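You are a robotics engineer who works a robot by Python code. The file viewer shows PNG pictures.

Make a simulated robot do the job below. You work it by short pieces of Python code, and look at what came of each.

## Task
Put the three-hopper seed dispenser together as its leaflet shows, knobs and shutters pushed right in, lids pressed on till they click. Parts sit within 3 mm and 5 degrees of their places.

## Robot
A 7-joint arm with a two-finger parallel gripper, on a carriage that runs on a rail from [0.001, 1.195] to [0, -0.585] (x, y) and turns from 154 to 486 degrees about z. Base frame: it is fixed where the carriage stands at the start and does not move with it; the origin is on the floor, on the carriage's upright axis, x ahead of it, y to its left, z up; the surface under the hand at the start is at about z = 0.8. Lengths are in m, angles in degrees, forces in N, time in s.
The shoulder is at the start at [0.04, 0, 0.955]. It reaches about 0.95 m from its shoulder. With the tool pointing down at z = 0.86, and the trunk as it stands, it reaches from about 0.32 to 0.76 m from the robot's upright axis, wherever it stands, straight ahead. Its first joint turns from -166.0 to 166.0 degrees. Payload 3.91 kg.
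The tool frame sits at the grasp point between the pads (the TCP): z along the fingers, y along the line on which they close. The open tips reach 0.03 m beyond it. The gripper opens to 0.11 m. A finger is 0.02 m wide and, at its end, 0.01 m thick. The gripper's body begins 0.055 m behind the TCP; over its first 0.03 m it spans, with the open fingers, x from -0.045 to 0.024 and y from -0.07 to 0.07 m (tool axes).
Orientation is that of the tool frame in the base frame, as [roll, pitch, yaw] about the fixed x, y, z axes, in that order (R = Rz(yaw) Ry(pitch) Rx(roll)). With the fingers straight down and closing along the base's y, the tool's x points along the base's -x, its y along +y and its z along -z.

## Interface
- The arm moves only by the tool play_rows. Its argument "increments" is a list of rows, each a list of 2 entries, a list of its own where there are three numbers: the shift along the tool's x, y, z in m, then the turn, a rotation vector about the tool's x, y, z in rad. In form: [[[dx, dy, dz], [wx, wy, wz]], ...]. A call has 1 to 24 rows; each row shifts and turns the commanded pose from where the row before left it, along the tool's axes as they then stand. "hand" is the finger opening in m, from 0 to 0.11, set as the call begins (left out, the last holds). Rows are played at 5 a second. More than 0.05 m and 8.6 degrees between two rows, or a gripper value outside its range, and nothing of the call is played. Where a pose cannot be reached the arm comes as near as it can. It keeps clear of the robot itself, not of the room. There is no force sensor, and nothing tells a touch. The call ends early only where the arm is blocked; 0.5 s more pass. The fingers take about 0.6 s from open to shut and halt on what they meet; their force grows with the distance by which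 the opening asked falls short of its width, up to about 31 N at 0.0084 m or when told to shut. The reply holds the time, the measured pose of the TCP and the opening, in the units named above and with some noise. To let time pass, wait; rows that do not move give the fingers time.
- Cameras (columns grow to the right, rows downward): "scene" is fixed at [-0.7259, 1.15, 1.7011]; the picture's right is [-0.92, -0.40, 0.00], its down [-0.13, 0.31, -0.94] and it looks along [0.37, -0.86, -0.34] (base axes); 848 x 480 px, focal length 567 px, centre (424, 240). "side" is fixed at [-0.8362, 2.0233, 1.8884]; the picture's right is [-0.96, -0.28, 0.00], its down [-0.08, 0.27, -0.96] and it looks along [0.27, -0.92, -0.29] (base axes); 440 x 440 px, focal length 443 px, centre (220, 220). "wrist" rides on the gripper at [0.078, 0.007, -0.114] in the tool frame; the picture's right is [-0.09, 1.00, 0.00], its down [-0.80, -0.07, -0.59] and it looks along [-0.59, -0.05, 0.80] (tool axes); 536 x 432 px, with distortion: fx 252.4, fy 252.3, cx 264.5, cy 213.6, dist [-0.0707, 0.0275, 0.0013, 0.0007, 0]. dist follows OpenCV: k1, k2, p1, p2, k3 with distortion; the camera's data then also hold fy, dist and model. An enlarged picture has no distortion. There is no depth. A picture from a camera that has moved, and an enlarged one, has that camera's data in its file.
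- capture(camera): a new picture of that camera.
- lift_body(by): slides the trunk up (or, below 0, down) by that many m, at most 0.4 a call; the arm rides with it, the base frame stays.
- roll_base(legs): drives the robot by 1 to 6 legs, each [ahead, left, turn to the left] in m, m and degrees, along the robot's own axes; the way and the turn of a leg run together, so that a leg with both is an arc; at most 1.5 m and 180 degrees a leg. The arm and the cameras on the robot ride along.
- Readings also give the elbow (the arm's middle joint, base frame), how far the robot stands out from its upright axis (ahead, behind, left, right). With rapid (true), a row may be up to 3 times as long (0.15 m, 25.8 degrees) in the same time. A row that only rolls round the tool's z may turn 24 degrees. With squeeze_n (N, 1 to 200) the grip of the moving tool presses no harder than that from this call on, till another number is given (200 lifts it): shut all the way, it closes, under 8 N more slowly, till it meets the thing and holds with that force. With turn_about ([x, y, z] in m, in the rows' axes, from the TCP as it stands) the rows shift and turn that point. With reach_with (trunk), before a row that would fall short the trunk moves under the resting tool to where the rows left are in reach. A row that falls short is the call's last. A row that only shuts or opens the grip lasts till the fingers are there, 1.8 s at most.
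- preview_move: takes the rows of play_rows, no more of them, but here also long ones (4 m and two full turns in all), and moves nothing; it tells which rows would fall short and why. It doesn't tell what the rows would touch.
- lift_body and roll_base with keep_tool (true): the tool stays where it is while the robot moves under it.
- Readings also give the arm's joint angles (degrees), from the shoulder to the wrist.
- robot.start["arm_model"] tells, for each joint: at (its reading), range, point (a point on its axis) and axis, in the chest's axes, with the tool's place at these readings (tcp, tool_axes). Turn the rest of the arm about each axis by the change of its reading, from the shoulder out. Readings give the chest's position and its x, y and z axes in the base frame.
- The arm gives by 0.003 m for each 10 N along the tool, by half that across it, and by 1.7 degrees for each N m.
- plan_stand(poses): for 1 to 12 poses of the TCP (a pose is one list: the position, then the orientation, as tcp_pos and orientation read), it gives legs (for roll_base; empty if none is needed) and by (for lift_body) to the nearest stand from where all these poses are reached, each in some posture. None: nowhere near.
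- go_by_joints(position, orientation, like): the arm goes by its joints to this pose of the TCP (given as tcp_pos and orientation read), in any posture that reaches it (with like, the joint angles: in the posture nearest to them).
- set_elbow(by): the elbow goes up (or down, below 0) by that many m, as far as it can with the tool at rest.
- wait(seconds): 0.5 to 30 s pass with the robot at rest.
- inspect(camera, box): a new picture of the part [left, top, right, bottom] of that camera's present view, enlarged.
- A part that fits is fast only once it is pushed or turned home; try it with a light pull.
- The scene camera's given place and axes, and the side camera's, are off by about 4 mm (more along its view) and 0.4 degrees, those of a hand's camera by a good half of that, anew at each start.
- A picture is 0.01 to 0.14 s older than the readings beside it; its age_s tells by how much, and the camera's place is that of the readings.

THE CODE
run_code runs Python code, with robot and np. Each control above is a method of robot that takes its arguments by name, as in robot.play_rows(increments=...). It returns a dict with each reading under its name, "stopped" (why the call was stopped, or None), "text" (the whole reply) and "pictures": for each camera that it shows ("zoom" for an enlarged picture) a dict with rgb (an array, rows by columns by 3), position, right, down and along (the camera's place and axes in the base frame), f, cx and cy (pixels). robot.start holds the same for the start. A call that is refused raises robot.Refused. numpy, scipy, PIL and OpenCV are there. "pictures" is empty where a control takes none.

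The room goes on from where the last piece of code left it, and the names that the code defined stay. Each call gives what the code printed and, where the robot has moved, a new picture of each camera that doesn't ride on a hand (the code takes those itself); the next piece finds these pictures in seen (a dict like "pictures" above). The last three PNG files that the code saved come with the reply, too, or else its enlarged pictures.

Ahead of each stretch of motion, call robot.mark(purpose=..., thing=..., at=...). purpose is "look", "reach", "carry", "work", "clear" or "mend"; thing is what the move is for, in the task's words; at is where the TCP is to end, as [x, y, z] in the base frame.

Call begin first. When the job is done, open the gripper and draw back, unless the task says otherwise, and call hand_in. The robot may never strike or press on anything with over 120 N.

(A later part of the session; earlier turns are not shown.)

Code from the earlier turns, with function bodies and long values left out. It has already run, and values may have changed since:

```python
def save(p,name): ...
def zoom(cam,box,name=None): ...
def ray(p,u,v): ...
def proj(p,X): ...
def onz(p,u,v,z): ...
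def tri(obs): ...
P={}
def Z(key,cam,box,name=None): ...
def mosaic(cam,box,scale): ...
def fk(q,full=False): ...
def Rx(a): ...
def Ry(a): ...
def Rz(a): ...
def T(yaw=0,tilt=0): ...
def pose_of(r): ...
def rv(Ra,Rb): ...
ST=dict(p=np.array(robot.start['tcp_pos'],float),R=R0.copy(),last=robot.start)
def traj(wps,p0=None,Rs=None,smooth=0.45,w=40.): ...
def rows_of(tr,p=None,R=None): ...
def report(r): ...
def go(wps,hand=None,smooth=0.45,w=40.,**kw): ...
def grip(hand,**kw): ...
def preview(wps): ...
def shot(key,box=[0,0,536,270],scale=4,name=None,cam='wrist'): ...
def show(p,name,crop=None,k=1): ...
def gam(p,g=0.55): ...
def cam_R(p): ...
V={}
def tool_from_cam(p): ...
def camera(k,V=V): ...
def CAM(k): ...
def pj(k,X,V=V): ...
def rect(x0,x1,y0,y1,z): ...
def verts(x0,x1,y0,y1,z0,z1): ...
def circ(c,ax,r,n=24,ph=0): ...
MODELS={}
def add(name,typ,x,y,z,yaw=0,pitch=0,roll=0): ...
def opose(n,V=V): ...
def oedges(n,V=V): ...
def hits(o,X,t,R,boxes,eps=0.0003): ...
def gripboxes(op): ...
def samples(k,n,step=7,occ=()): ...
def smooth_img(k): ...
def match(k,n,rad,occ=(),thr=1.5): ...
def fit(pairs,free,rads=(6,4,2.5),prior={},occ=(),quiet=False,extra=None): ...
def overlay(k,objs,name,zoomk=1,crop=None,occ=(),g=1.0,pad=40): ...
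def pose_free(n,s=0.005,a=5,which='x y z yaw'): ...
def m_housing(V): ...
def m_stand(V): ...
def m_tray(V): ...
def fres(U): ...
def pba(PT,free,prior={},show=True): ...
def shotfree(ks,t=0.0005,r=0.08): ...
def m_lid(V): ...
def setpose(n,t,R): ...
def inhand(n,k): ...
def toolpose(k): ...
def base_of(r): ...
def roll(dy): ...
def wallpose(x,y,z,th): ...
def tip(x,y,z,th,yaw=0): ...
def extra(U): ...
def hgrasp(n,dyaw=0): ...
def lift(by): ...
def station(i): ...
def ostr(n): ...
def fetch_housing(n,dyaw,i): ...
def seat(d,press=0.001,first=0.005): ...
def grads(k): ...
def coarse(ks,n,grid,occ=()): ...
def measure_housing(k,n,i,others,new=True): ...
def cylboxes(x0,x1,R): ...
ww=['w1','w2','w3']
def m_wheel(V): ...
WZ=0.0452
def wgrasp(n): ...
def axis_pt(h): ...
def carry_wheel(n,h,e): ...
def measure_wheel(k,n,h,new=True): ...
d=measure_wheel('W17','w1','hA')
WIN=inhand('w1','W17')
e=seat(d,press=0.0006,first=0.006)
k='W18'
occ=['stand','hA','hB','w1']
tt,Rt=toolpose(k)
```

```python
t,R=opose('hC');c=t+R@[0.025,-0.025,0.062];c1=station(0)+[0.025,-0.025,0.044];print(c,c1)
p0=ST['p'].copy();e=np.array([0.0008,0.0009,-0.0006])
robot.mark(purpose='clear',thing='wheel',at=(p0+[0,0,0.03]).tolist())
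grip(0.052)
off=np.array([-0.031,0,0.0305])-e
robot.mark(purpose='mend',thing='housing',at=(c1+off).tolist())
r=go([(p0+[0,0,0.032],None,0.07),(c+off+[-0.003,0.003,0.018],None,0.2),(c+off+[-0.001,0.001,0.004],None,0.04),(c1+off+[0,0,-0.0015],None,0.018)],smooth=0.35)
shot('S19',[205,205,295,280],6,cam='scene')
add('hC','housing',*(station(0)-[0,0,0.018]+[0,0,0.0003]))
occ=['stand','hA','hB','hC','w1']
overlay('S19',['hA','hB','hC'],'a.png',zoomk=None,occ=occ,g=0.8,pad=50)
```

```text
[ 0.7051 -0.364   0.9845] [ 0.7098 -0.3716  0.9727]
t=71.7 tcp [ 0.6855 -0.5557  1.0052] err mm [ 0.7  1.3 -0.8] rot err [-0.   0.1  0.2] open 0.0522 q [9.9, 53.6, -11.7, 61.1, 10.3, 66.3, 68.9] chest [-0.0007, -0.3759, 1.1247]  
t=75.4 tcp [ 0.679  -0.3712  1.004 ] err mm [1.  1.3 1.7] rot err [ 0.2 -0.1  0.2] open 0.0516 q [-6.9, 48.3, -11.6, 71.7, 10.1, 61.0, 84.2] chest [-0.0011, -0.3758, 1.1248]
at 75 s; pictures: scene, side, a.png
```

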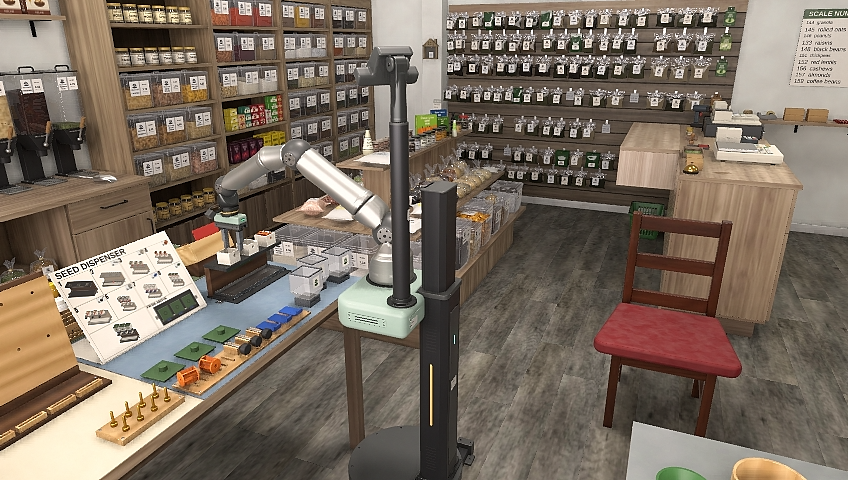

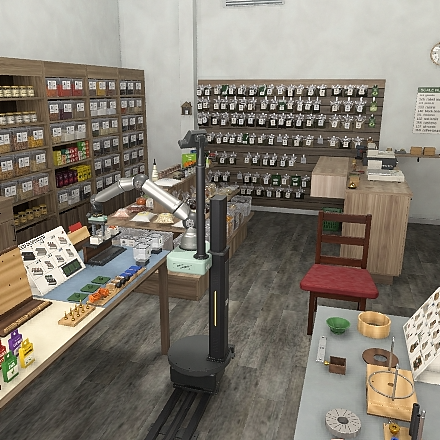

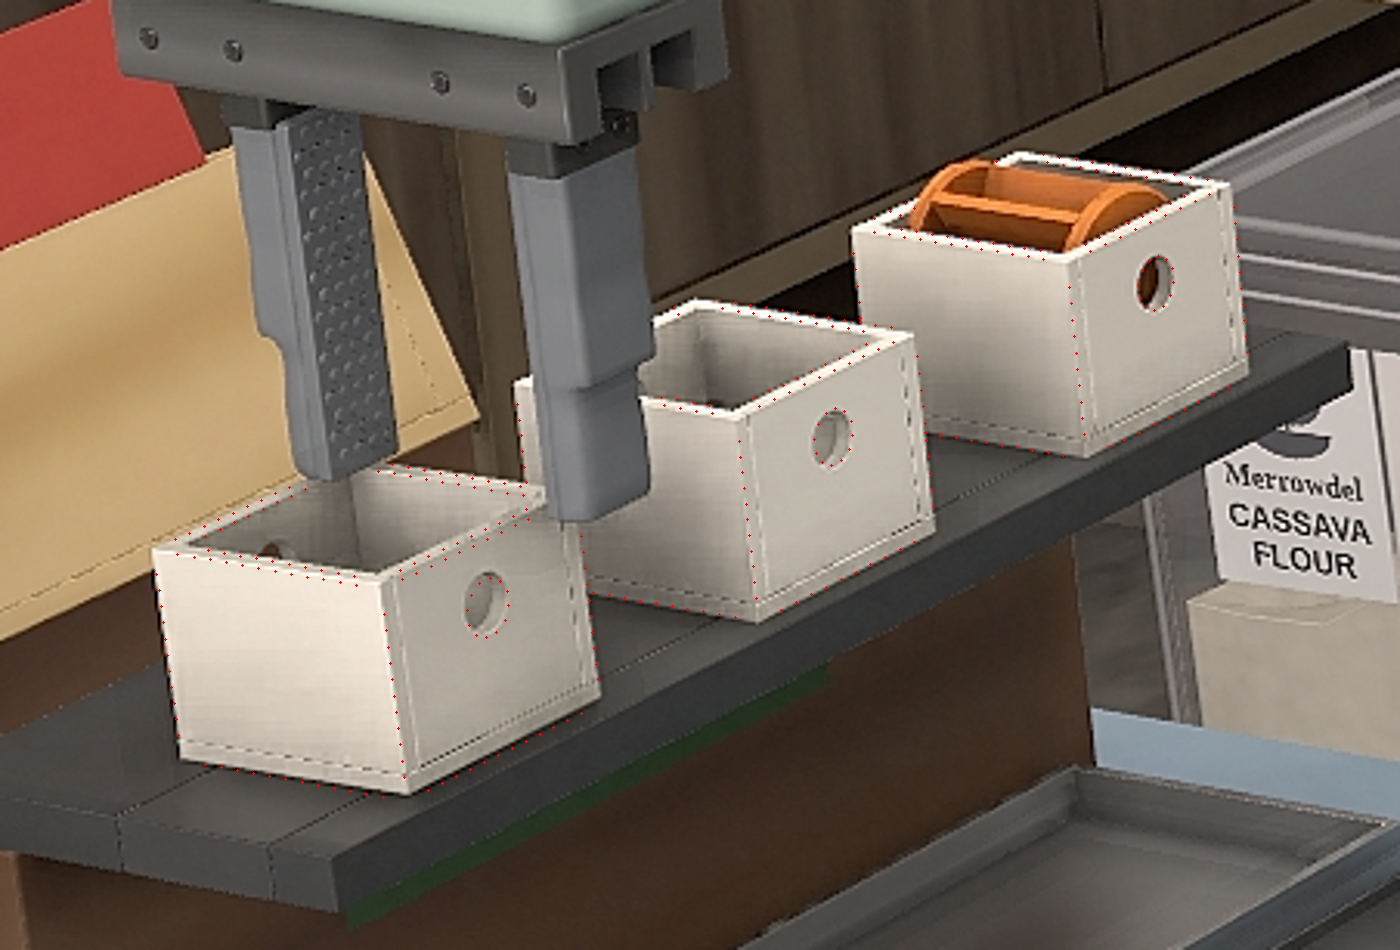

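```python
P['S19']['mask']=[(110,0,300,250)]
k='W19';shot(k,[60,0,480,260],3)
fit([(k,'stand')],shotfree([k],0.001,0.1),rads=(10,4,2.5),occ=occ);print('tool',toolpose(k)[0]-ST['p'])
f=shotfree([k],0.001,0.1);pr={a:0. for a in f}
for n in ('hA','hB','hC'): f.update(pose_free(n,0.0006,0.5,'x y z yaw pitch roll'))
fit([(k,'stand'),(k,'hC'),(k,'hB')]+[('S19',n) for n in('hA','hB','hC')],f,prior=pr,rads=(6,3,2),occ=occ)
for n in ('hA','hB','hC'):print(ostr(n))
overlay(k,['stand','hC','hB'],'a.png',zoomk=None,occ=occ,g=0.7)
```

```text
W19.tx=-0.0007(0.0003)  W19.rx=0.07(0.04)  W19.ty=-0.0001(0.0002)  W19.ry=-0.07(0.05)  W19.tz=0.0011(0.0002)  W19.rz=-0.07(0.05)
W19/stand n=243 med=0.15
tool [0.0013 0.0011 0.0024]
W19.tx=-0.0005(0.0002)  W19.rx=0.05(0.04)  W19.ty=-0.0004(0.0002)  W19.ry=-0.11(0.04)  W19.tz=0.0014(0.0001)  W19.rz=-0.09(0.05)  hA.x=0.6850(0.0004)  hA.y=-0.5549(0.0005)  hA.z=0.9108(0.0003)  hA.yaw=0.19(0.41)  hA.pitch=-0.03(0.33)  hA.roll=-0.08(0.32)  hB.x=0.6854(0.0003)  hB.y=-0.4504(0.0002)  hB.z=0.9111(0.0003)  hB.yaw=0.15(0.29)  hB.pitch=0.11(0.31)  hB.roll=-0.18(0.19)  hC.x=0.6852(0.0002)  hC.y=-0.3469(0.0001)  hC.z=0.9114(0.0001)  hC.yaw=0.35(0.11)  hC.pitch=0.76(0.23)  hC.roll=0.57(0.10)
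W19/stand n=243 med=0.22  W19/hC n=278 med=0.31  W19/hB n=60 med=0.09  S19/hA n=80 med=0.21  S19/hB n=37 med=0.12  S19/hC n=98 med=0.29
hA: 0.6850 -0.5549 0.9108  r-0.08 p-0.03 y0.19
hB: 0.6854 -0.4504 0.9111  r-0.18 p0.11 y0.15
hC: 0.6852 -0.3469 0.9114  r0.57 p0.76 y0.35
at 75 s; pictures: a.png
```

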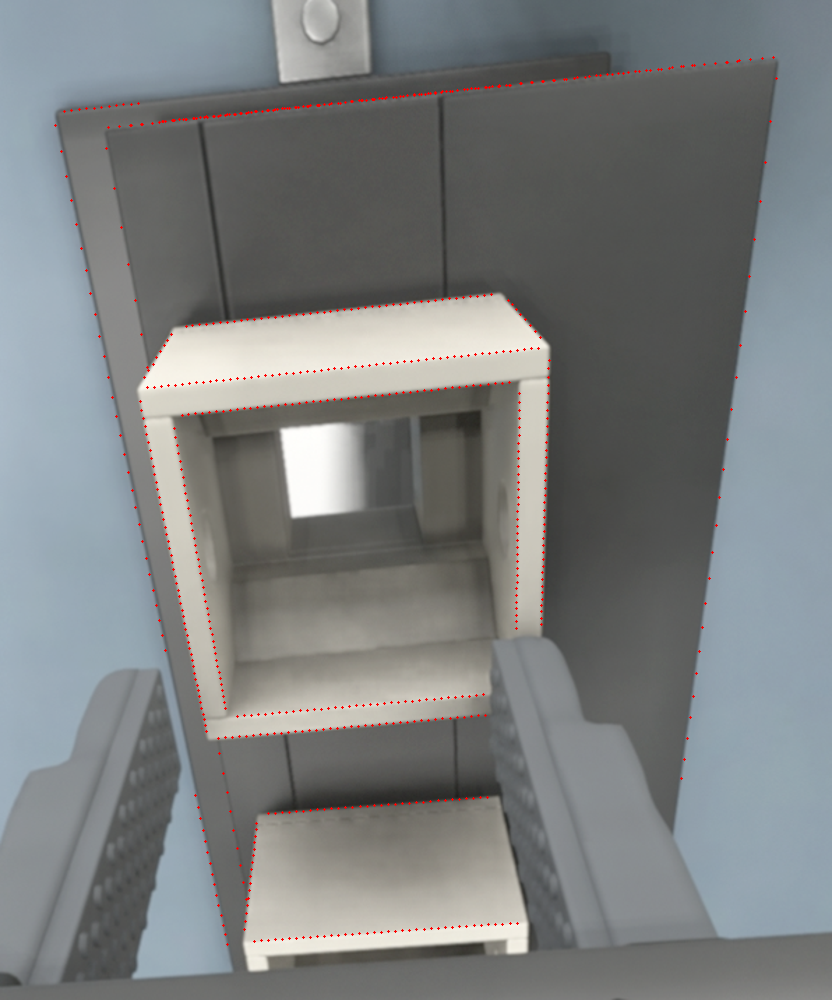

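```python
add('hC','housing',0.6851,-0.3467,0.9111,0.3)
V['hA.pitch']=V['hA.roll']=V['hB.pitch']=V['hB.roll']=0
def fetch_wheel(n,h,e,hand=0.06):
    p0=ST['p'].copy();g,Rg=wgrasp(n)
    robot.mark(purpose='reach',thing='wheel',at=g.tolist())
    mid=g+(p0-g)*0.15;mid[2]=0.95
    go([(p0+[0,0,0.012],None,0.05),(p0+[0,0,0.04],None,0.12),(mid,Rg,0.23),(g-e+[0,0,0.025],Rg,0.14),(g-e,Rg,0.05)],hand=hand)
    r=grip(0.0);assert 0.041<r['opening']<0.047
    tgt=axis_pt(h)+[0,0,WZ]-[0.0005,0.0012,-0.001]
    robot.mark(purpose='carry',thing='wheel',at=tgt.tolist())
    mid=g+(tgt-g)*0.5;mid[2]=1.055
    go([(g+[0,0,0.05],None,0.13),(mid,T(-90),0.23),(tgt+[-0.01,0.02,0.06],T(-90),0.22),(tgt+[0,0,0.043],T(-90),0.07)])
fetch_wheel('w2','hB',np.array([0.0018,0.001,0.0003]),hand=None)
d=measure_wheel('W20','w2','hB')
p=Z('s','scene',[205,200,295,275],'b.png')
```

```text
t=80.1 tcp [0.3797 0.1    0.8768] err mm [1.1 0.2 1.5] rot err [-0.    0.1  -0.06] open 0.0521 q [-60.1, 52.2, -8.6, 87.8, 10.5, 40.8, 136.9] chest [-0.0007, -0.3759, 1.1252]  
t=81.1 tcp [0.3797 0.1001 0.8768] err mm [1.1 0.3 1.5] rot err [ 0.1   0.1  -0.06] open 0.0442 q [-60.1, 52.2, -8.5, 87.8, 10.6, 40.8, 136.8] chest [-0.0007, -0.3759, 1.1252]  
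t=85.8 tcp [ 0.685  -0.4513  1.0478] err mm [ 0.1  0.3 -0.8] rot err [0.1 0.2 0. ] open 0.0442 q [-1.0, 47.6, -14.5, 66.0, 11.6, 67.8, 76.6] chest [0.0002, -0.3754, 1.1263]  
W20.tx=0.0003(0.0002)  W20.rx=0.11(0.06)  W20.ty=-0.0014(0.0002)  W20.ry=0.14(0.04)  W20.tz=-0.0006(0.0001)  W20.rz=-0.20(0.04)
W20/stand n=83 med=0.11  W20/hA n=83 med=0.26  W20/hB n=128 med=1.39  W20/hC n=99 med=0.42
tool [-0.      0.0008  0.0002]
coarse {'w2.y': 0.0008, 'w2.z': 0.0005, 'w2.roll': 0.0}
w2.x=0.6848(0.0001)  w2.y=-0.4492(0.0001)  w2.z=1.0034(0.0003)  w2.yaw=0.12(0.25)  w2.pitch=0.11(0.36)  w2.roll=-0.09(0.32)
W20/w2 n=174 med=0.28
w2: 0.6848 -0.4492 1.0034  r-0.09 p0.11 y0.12 [ 0.0015 -0.      0.0454]
to go [ 0.0006 -0.0012 -0.044 ]
at 86 s; pictures: scene, side, a.png, b.png
```

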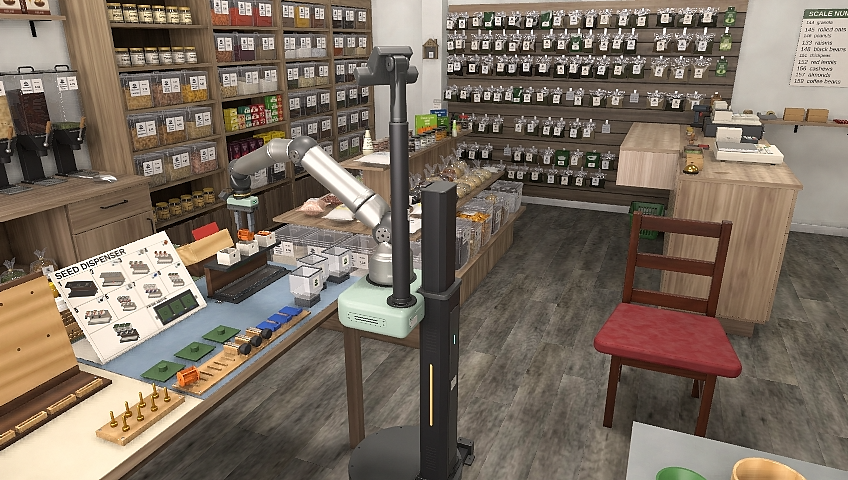

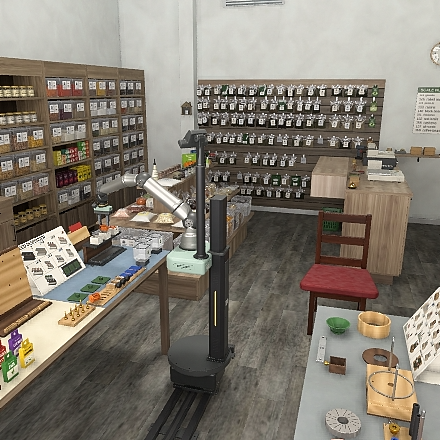

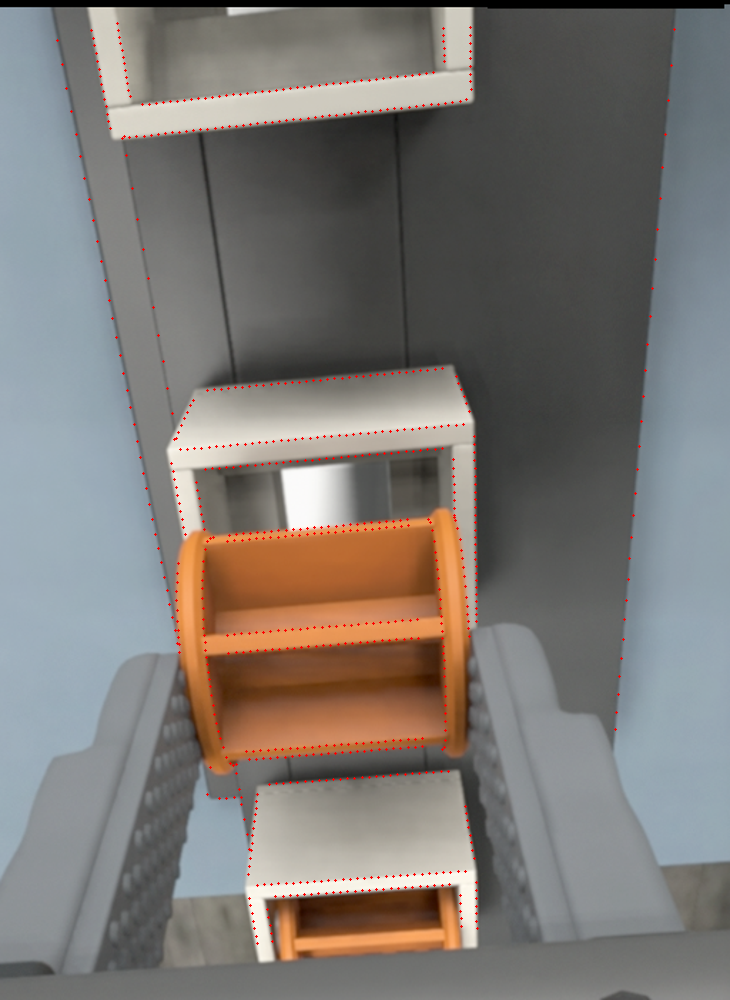

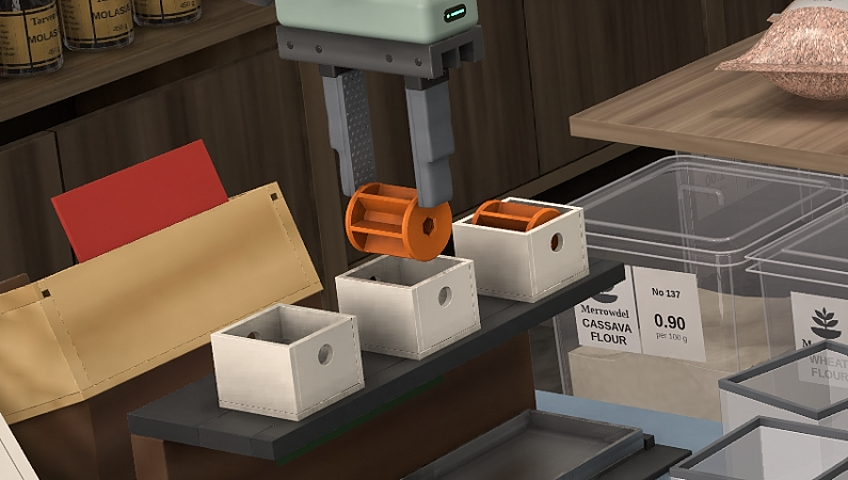

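```python
def refine_wheel(k,n,h):
    occ=['stand','tray',n,'hA','hB','hC']+[w for w in ww if V[w+'.z']>0.9]
    f=shotfree([k],0.001,0.1);pr={a:0. for a in f}
    for m in ('hA','hB','hC'): f.update(pose_free(m,0.0004,0.3,'x y yaw'))
    f.update({**pose_free(n,0.001,0.5,'x y z yaw pitch'),n+'.roll':3})
    fit([(k,o) for o in ('stand','hA','hB','hC',n)],f,prior=pr,rads=(4,2.5),occ=occ)
    d=axis_pt(h)-opose(n)[0];print(ostr(n),inhand(n,k)[0],'to go',d);return d
d=refine_wheel('W20','w2','hB')
def drop_wheel(k,k2,n,h,d):
    W=inhand(n,k)
    e=seat(d,press=0.0004,first=0.008)
    shot(k2,[60,20,480,260],3)
    occ=['stand','hA','hB','hC',n]
    tt,Rt=toolpose(k2);setpose(n,tt+Rt@W[0],Rt@W[1])
    fit([(k2,o) for o in ('stand','hA','hB','hC')],shotfree([k2],0.001,0.1),rads=(10,4,2.5),occ=occ);print('tool',toolpose(k2)[0]-ST['p'])
    tt,Rt=toolpose(k2);setpose(n,tt+Rt@W[0],Rt@W[1])
    fit([(k2,n)],{**pose_free(n,0.001,0.5,'x y z yaw pitch'),n+'.roll':3},rads=(5,2.5),occ=occ);print(ostr(n),inhand(n,k2)[0],'left',axis_pt(h)-opose(n)[0])
    overlay(k2,['stand',n,'hA','hB','hC'],'b.png',zoomk=None,occ=occ,g=0.7)
    return axis_pt(h)-opose(n)[0]
left=drop_wheel('W20','W21','w2','hB',d)
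```

```text
W20.tx=0.0009(0.0003)  W20.rx=0.01(0.07)  W20.ty=-0.0019(0.0003)  W20.ry=0.02(0.05)  W20.tz=0.0002(0.0003)  W20.rz=-0.15(0.06)  hA.x=0.6848(0.0002)  hA.y=-0.5548(0.0002)  hA.yaw=0.26(0.24)  hB.x=0.6855(0.0001)  hB.y=-0.4502(0.0002)  hB.yaw=0.12(0.18)  hC.x=0.6857(0.0001)  hC.y=-0.3471(0.0002)  hC.yaw=0.15(0.15)  w2.x=0.6850(0.0002)  w2.y=-0.4495(0.0003)  w2.z=1.0027(0.0003)  w2.yaw=0.05(0.25)  w2.pitch=0.16(0.36)  w2.roll=-0.20(0.33)
W20/stand n=84 med=0.26  W20/hA n=82 med=0.33  W20/hB n=119 med=0.32  W20/hC n=99 med=0.35  W20/w2 n=174 med=0.26
w2: 0.6850 -0.4495 1.0027  r-0.20 p0.16 y0.05 [ 0.0016 -0.      0.0453] to go [ 0.0004 -0.0007 -0.0433]
t=87.8 tcp [ 0.6868 -0.451   1.0034] err mm [ 1.4  1.3 -1.5] rot err [ 0.   0.1 -0. ] open 0.0442 q [-0.8, 50.5, -14.1, 67.9, 12.2, 63.1, 76.2] chest [0.0003, -0.3754, 1.1263]  
W21.tx=0.0010(0.0001)  W21.rx=0.01(0.05)  W21.ty=-0.0017(0.0002)  W21.ry=0.01(0.04)  W21.tz=-0.0008(0.0001)  W21.rz=-0.07(0.04)
W21/stand n=69 med=0.36  W21/hA n=33 med=0.26  W21/hB n=196 med=0.27  W21/hC n=121 med=0.41
tool [ 0.0014  0.0008 -0.0003]
w2.x=0.6866(0.0001)  w2.y=-0.4497(0.0003)  w2.z=0.9596(0.0003)  w2.yaw=0.07(0.26)  w2.pitch=0.18(0.39)  w2.roll=-0.07(0.44)
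W21/w2 n=129 med=0.20
w2: 0.6866 -0.4497 0.9596  r-0.07 p0.18 y0.07 [0.0018 0.     0.045 ] left [-0.0012 -0.0004 -0.0002]
at 88 s; pictures: scene, side, b.png
```

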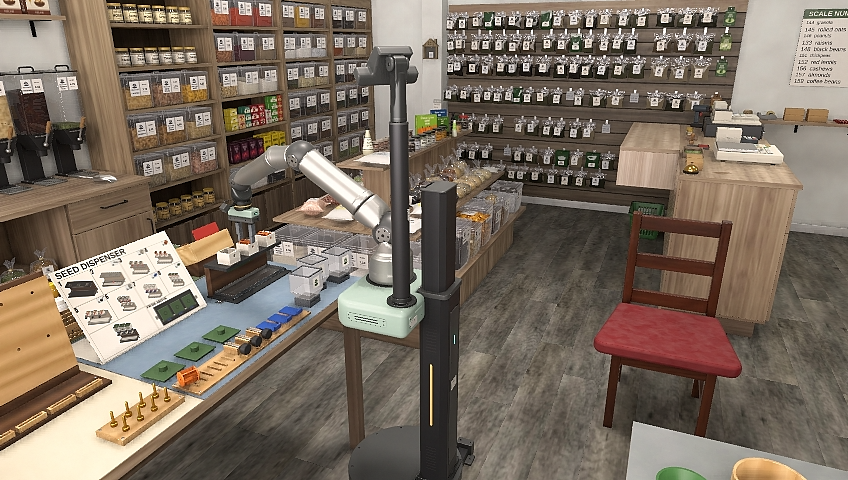

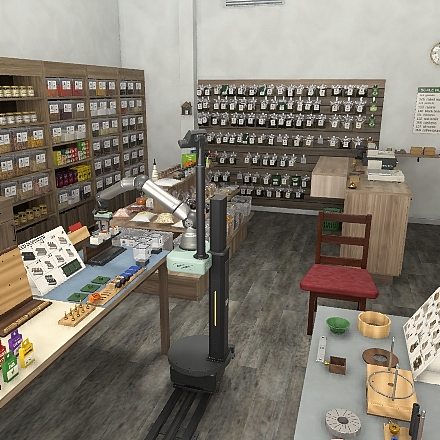

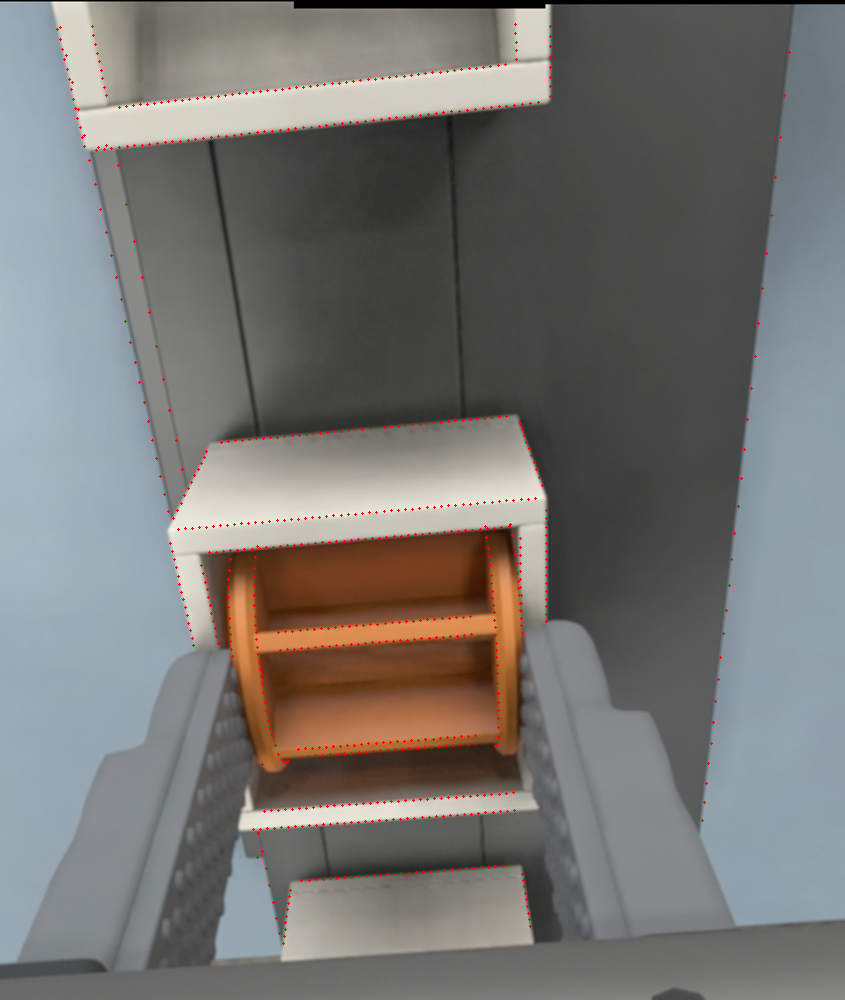

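```python
robot.mark(purpose='clear',thing='wheel',at=(ST['p']+[0,0,0.04]).tolist())
grip(0.056)
n='w3';p0=ST['p'].copy();g,Rg=wgrasp(n)
robot.mark(purpose='reach',thing='wheel',at=g.tolist())
mid=g+(p0-g)*0.15;mid[2]=0.96
go([(p0+[0,0,0.012],None,0.05),(p0+[0,0,0.042],None,0.12),(mid,Rg,0.23),(g+[-0.001,-0.0005,0.022],Rg,0.14)])
k='W22';shot(k,[0,0,536,260],3)
fit([(k,'w3'),(k,'l3')],shotfree([k],0.001,0.1),rads=(10,4,2.5),occ=['w3']);print('tool',toolpose(k)[0]-ST['p'])
fit([(k,'w3')],{**pose_free(n,0.001,0.5,'x y z yaw pitch'),n+'.roll':2},rads=(5,2.5));print(ostr(n));e=toolpose(k)[0]-ST['p']
overlay(k,['w3','l3'],'a.png',zoomk=None,occ=['w3'])
```

```text
t=88.3 tcp [ 0.6866 -0.4508  1.0034] err mm [ 1.2  1.5 -1.5] rot err [ 0.   0.1 -0. ] open 0.0561 q [-0.9, 50.5, -14.1, 67.9, 12.2, 63.1, 76.2] chest [0.0002, -0.3754, 1.1263]  
t=93.2 tcp [0.3869 0.173  0.8976] err mm [-1.7  1.6 -1.3] rot err [ 0.04  0.09 -0.02] open 0.0561 q [-55.5, 58.0, 3.6, 70.1, -3.7, 51.9, 80.4] chest [-0.0005, -0.3751, 1.1242]  
W22.tx=-0.0002(0.0003)  W22.rx=0.01(0.07)  W22.ty=0.0001(0.0003)  W22.ry=-0.02(0.09)  W22.tz=-0.0002(0.0003)  W22.rz=0.02(0.09)
W22/w3 n=161 med=0.34  W22/l3 n=29 med=0.08
tool [-0.0011  0.0005 -0.0014]
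w3.x=0.3895(0.0002)  w3.y=0.1719(0.0001)  w3.z=0.8314(0.0003)  w3.yaw=69.47(0.26)  w3.pitch=-0.30(0.38)  w3.roll=-0.05(0.37)
W22/w3 n=163 med=0.32
w3: 0.3895 0.1719 0.8314  r-0.05 p-0.30 y69.47
at 93 s; pictures: scene, side, a.png
```

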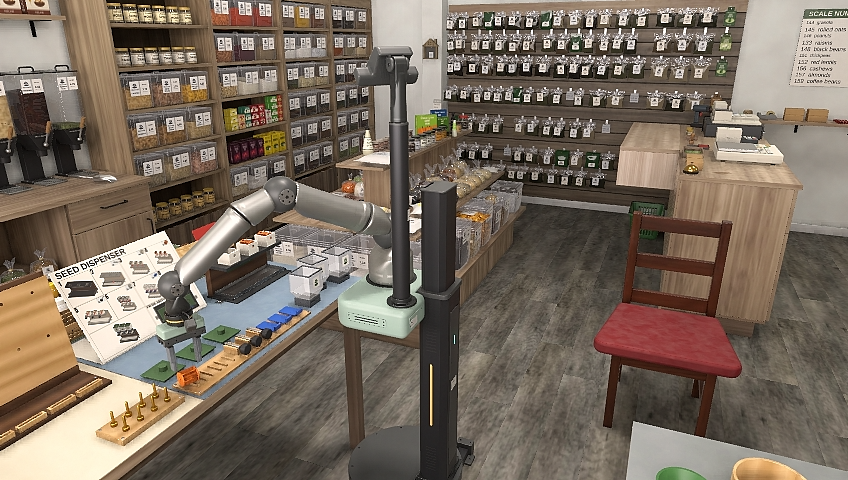

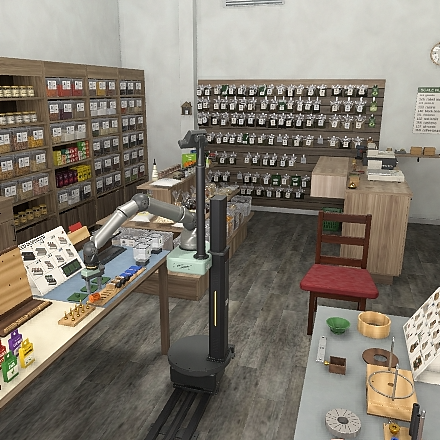

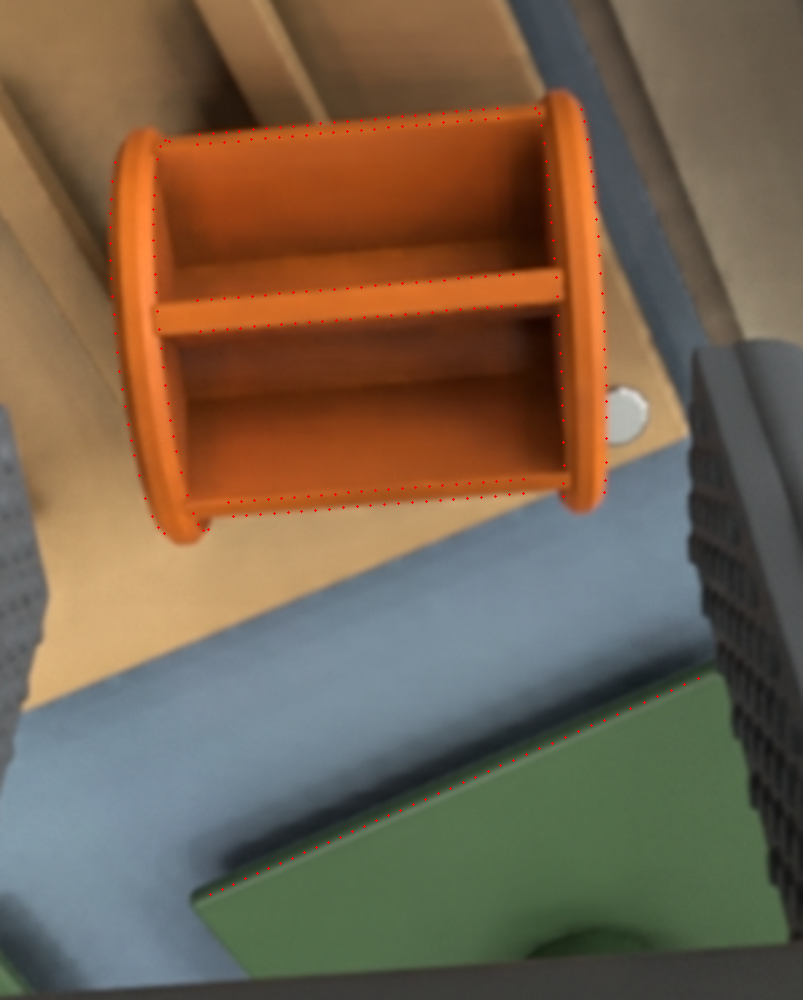

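```python
WIN=(np.array([0,0,WZ]),T(-90).T)
carry_wheel('w3','hC',e+[0,0,0.0004])
d=measure_wheel('W23','w3','hC')
d=refine_wheel('W23','w3','hC')
```

```text
t=94.3 tcp [0.3912 0.1741 0.8768] err mm [ 0.5  2.7 -0.8] rot err [ 0.04  0.09 -0.07] open 0.0561 q [-55.3, 60.3, 3.5, 69.2, -3.7, 50.6, 80.1] chest [-0.0005, -0.3751, 1.1242]  
t=95.3 tcp [0.3913 0.1741 0.8767] err mm [ 0.6  2.7 -0.9] rot err [ 0.13  0.06 -0.07] open 0.0441 q [-55.3, 60.3, 3.5, 69.2, -3.7, 50.5, 80.1] chest [-0.0005, -0.3751, 1.1242]  
t=100.2 tcp [ 0.6881 -0.3481  1.0468] err mm [ 2.4 -1.  -0.8] rot err [-0.   0.3  0.1] open 0.0441 q [-10.2, 47.3, -14.5, 66.5, 11.5, 67.8, 85.8] chest [0.0014, -0.3755, 1.124]  
W23.tx=0.0002(0.0002)  W23.rx=-0.04(0.03)  W23.ty=-0.0008(0.0002)  W23.ry=0.01(0.04)  W23.tz=-0.0008(0.0002)  W23.rz=0.02(0.05)
W23/stand n=241 med=0.30  W23/hB n=82 med=0.35  W23/hC n=120 med=0.21
tool [ 0.001  -0.0001 -0.0008]
coarse {'w3.y': 0.0012, 'w3.z': 0.0, 'w3.roll': 0.0}
w3.x=0.6865(0.0001)  w3.y=-0.3460(0.0001)  w3.z=1.0017(0.0003)  w3.yaw=0.06(0.25)  w3.pitch=0.31(0.36)  w3.roll=-0.27(0.32)
W23/w3 n=171 med=0.29
w3: 0.6865 -0.3460 1.0017  r-0.27 p0.31 y0.06 [ 0.0013 -0.      0.0451]
to go [-0.0008 -0.0011 -0.0423]
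W23.tx=0.0005(0.0003)  W23.rx=0.00(0.04)  W23.ty=-0.0006(0.0002)  W23.ry=-0.02(0.05)  W23.tz=-0.0006(0.0002)  W23.rz=-0.04(0.06)  hA.x=0.6848(0.0004)  hA.y=-0.5548(0.0004)  hA.yaw=0.26(0.30)  hB.x=0.6857(0.0002)  hB.y=-0.4501(0.0002)  hB.yaw=0.09(0.24)  hC.x=0.6858(0.0001)  hC.y=-0.3473(0.0001)  hC.yaw=0.11(0.18)  w3.x=0.6866(0.0002)  w3.y=-0.3462(0.0002)  w3.z=1.0016(0.0003)  w3.yaw=0.09(0.25)  w3.pitch=0.34(0.36)  w3.roll=-0.22(0.32)
W23/stand n=239 med=0.29  W23/hB n=82 med=0.33  W23/hC n=119 med=0.30  W23/w3 n=171 med=0.29
w3: 0.6866 -0.3462 1.0016  r-0.22 p0.34 y0.09 [ 0.0013 -0.      0.0451] to go [-0.0008 -0.0011 -0.0422]
at 100 s; pictures: scene, side, a.png
```

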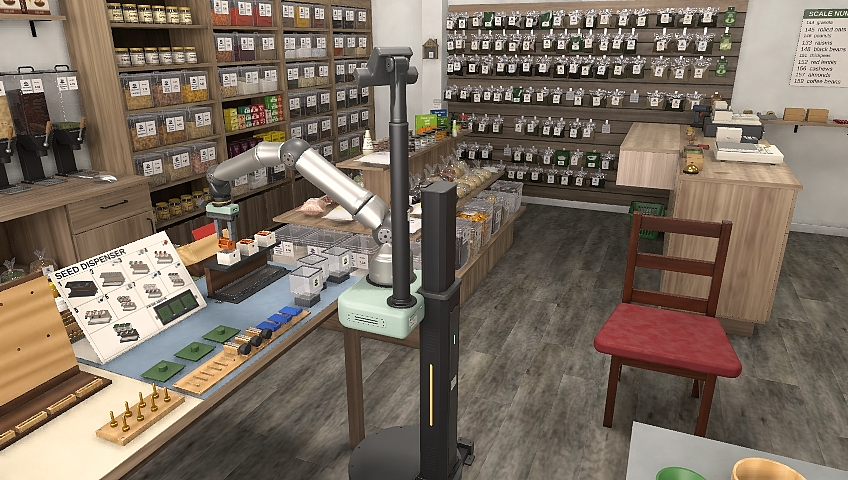

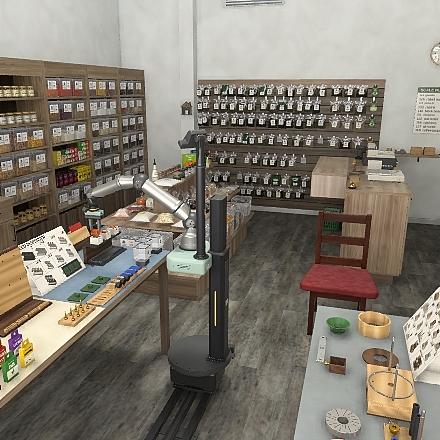

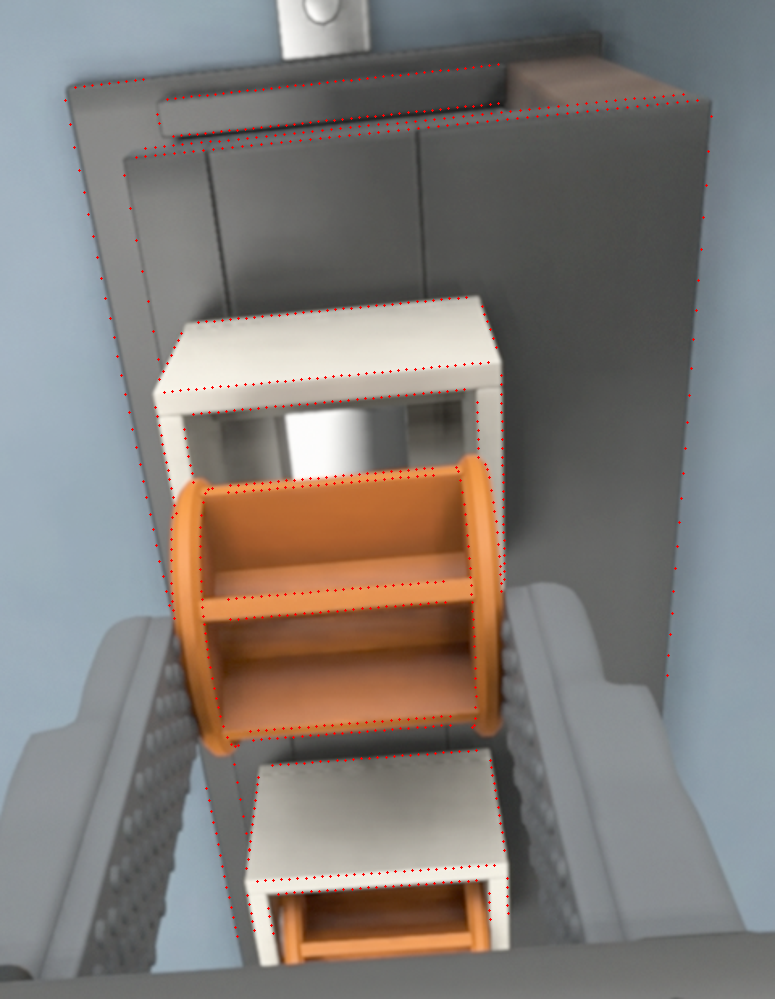

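```python
left=drop_wheel('W23','W24','w3','hC',d+[-0.0006,0,0])
show(P['W0'],'a.png',crop=(1430,190,1840,470),k=3.2)
show(gam(P['S15'],0.7),'c.png',crop=(360,90,690,300),k=4)
```

```text
t=102.4 tcp [ 0.6855 -0.3476  1.0035] err mm [ 1.2  0.6 -1.5] rot err [-0.   0.2 -0. ] open 0.0441 q [-10.3, 49.7, -14.1, 69.3, 12.1, 62.7, 85.4] chest [0.0013, -0.3755, 1.124]  
W24.tx=-0.0005(0.0001)  W24.rx=0.13(0.03)  W24.ty=-0.0003(0.0001)  W24.ry=0.05(0.04)  W24.tz=-0.0013(0.0001)  W24.rz=-0.14(0.05)
W24/stand n=245 med=0.63  W24/hB n=30 med=1.10  W24/hC n=192 med=0.54
tool [ 0.0012  0.0006 -0.0002]
w3.x=0.6852(0.0001)  w3.y=-0.3461(0.0003)  w3.z=0.9600(0.0003)  w3.yaw=0.08(0.26)  w3.pitch=0.38(0.40)  w3.roll=-0.11(0.44)
W24/w3 n=127 med=0.22
w3: 0.6852 -0.3461 0.9600  r-0.11 p0.38 y0.08 [0.0015 0.     0.0448] left [ 0.0006 -0.0012 -0.0006]
at 102 s; pictures: scene, side, b.png, a.png, c.png
```

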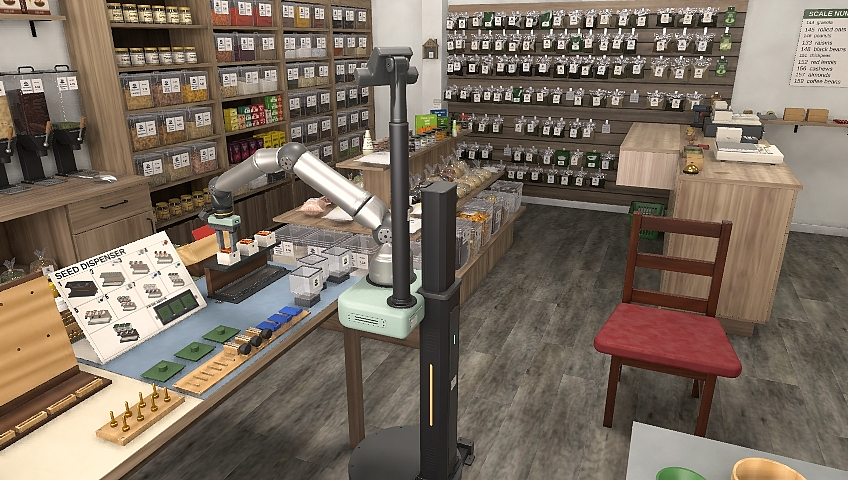

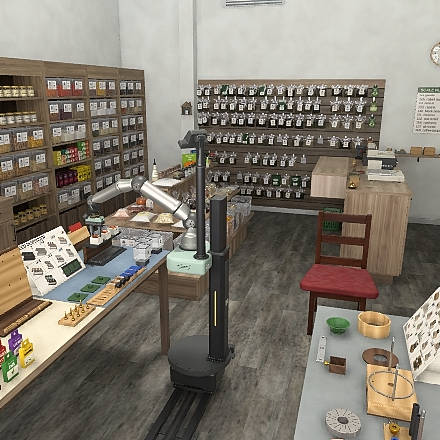

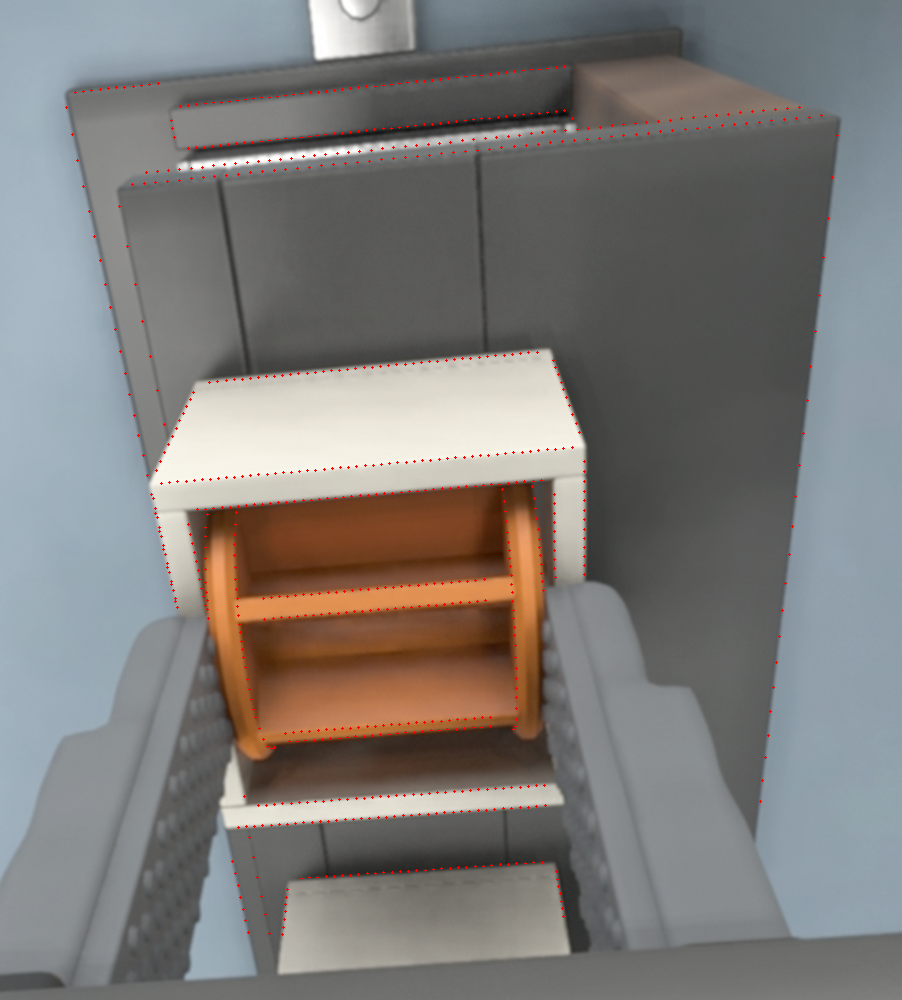

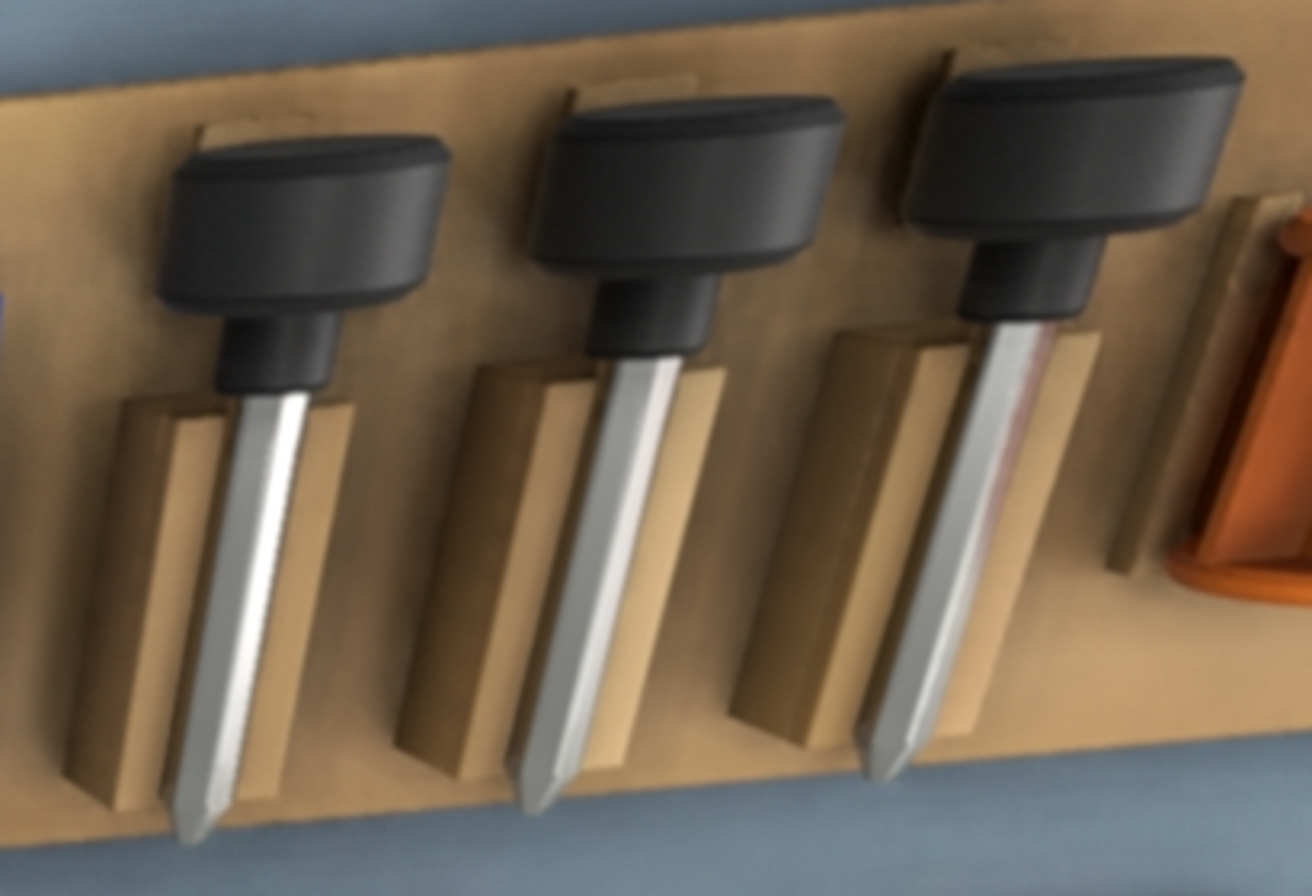

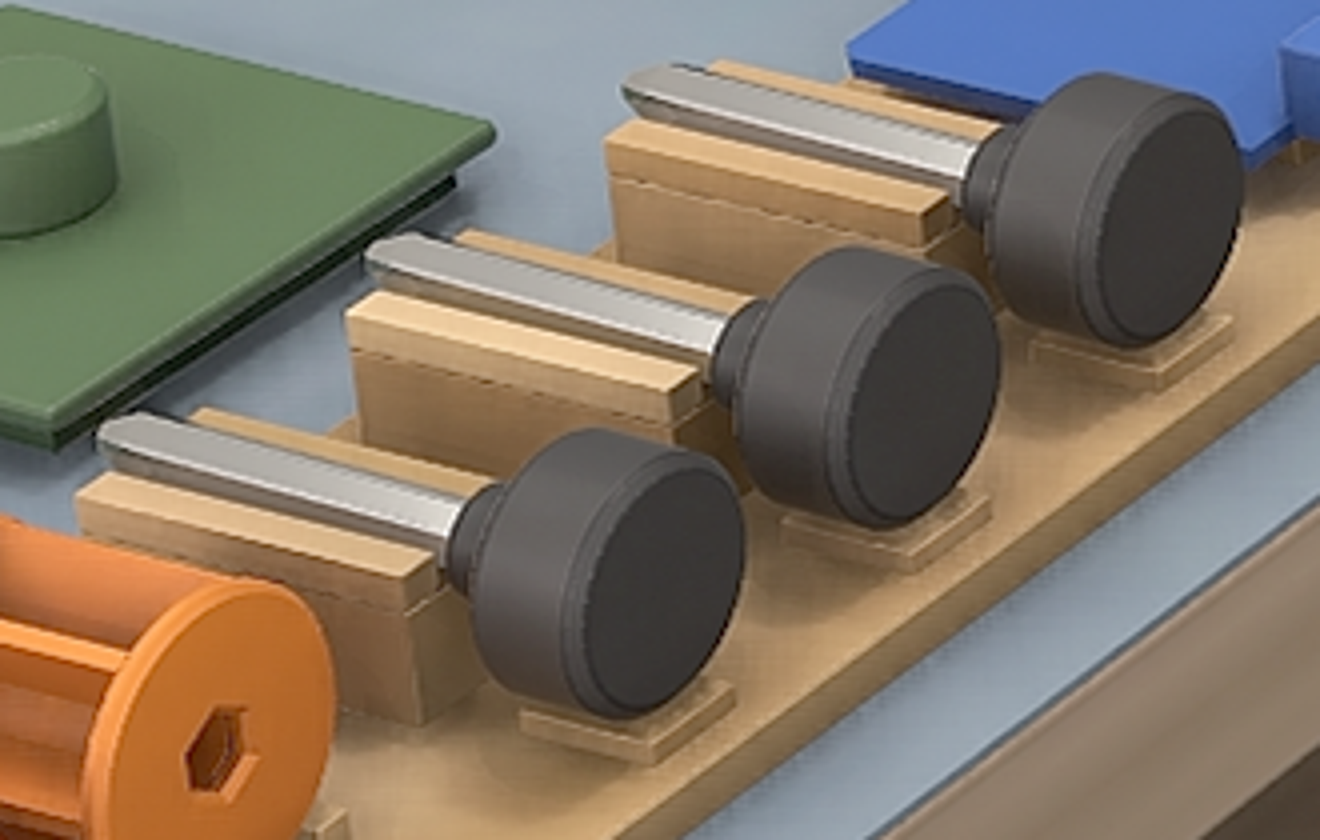

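```python
d=refine_wheel('W24','w3','hC')
V.update({'kn.R':0.017,'kn.h':0.018,'kn.n':0.010,'kn.rn':0.007,'kn.L':0.058,'kn.rs':0.0046,'kn.tp':0.006,'kn.rt':0.0018,'kn.c':0.002})
def m_knob(V):
    R,h,n,rn,L,rs,tp,rt,c=[V['kn.'+k] for k in 'R h n rn L rs tp rt c'.split()]
    E=circ((-n-h,0,0),'x',R-c,30)+circ((-n-h+c,0,0),'x',R,30)+circ((-n-c,0,0),'x',R,30)+circ((-0.0005,0,0),'x',rn,16)
    for a in np.radians(30+60*np.arange(6)):
        u=np.array([0,np.cos(a),np.sin(a)]);E+=[(u*rs+[0.001,0,0],u*rs+[L-tp,0,0]),(u*rs+[L-tp,0,0],u*rt+[L,0,0])]
    E+=circ((L,0,0),'x',rt,6,90)
    return E,cylboxes(-n-h+c,-n-c,R*0.99)+cylboxes(-n-h,-n,R-c)+cylboxes(-n,0,rn)+[(0,L-tp,-rs*.86,rs*.86,-rs*.6,rs*.6),(0,L-tp,-rs*.4,rs*.4,-rs*.8,rs*.8)]
MODELS['knob']=m_knob
kk=['k1','k2','k3']
for n,y in zip(kk,(-0.1098,-0.0598,-0.0098)): add(n,'knob',0.367,y,0.8298)
f={'kn.'+a:0.001 for a in 'R h n rn L rs tp c'.split()}
for n in kk:f.update(pose_free(n,0.001,1,'x y z yaw pitch'))
fit([(k,n) for k in('W0','W2','S15') for n in kk],f,rads=(5,3,2),occ=kk)
overlay('W0',kk,'a.png',zoomk=None,occ=kk,g=0.7);overlay('S15',kk,'b.png',zoomk=None,occ=kk,g=0.7);overlay('W2',kk,'c.png',zoomk=None,occ=kk,g=0.7)
```

```text
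W24.tx=-0.0005(0.0002)  W24.rx=-0.00(0.03)  W24.ty=-0.0011(0.0002)  W24.ry=0.05(0.05)  W24.tz=-0.0014(0.0001)  W24.rz=-0.11(0.05)  hA.x=0.6848(0.0004)  hA.y=-0.5548(0.0004)  hA.yaw=0.26(0.30)  hB.x=0.6857(0.0002)  hB.y=-0.4504(0.0002)  hB.yaw=0.09(0.26)  hC.x=0.6858(0.0001)  hC.y=-0.3468(0.0001)  hC.yaw=0.13(0.14)  w3.x=0.6852(0.0002)  w3.y=-0.3457(0.0003)  w3.z=0.9598(0.0003)  w3.yaw=0.08(0.26)  w3.pitch=0.37(0.40)  w3.roll=-0.22(0.45)
W24/stand n=260 med=0.25  W24/hB n=31 med=0.19  W24/hC n=191 med=0.30  W24/w3 n=127 med=0.23
w3: 0.6852 -0.3457 0.9598  r-0.22 p0.37 y0.08 [0.0016 0.     0.0447] to go [ 0.0006 -0.001  -0.0004]
kn.R=0.0170(0.0001)  kn.h=0.0145(0.0002)  kn.n=0.0124(0.0002)  kn.rn=0.0068(0.0002)  kn.L=0.0591(0.0002)  kn.rs=0.0048(0.0001)  kn.tp=0.0059(0.0006)  kn.c=0.0001(0.0001)  k1.x=0.3660(0.0001)  k1.y=-0.1100(0.0001)  k1.z=0.8283(0.0001)  k1.yaw=-0.12(0.20)  k1.pitch=-0.81(0.22)  k2.x=0.3660(0.0001)  k2.y=-0.0601(0.0001)  k2.z=0.8283(0.0001)  k2.yaw=-0.17(0.16)  k2.pitch=-0.90(0.18)  k3.x=0.3661(0.0001)  k3.y=-0.0099(0.0001)  k3.z=0.8284(0.0001)  k3.yaw=-0.04(0.15)  k3.pitch=-0.96(0.17)
W0/k1 n=139 med=0.32  W0/k2 n=145 med=0.39  W0/k3 n=150 med=0.51  W2/k1 n=13 med=0.43  W2/k2 n=135 med=0.65  W2/k3 n=140 med=0.51  S15/k1 n=132 med=0.62  S15/k2 n=129 med=0.59  S15/k3 n=133 med=0.65
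at 102 s; pictures: a.png, b.png, c.png
```

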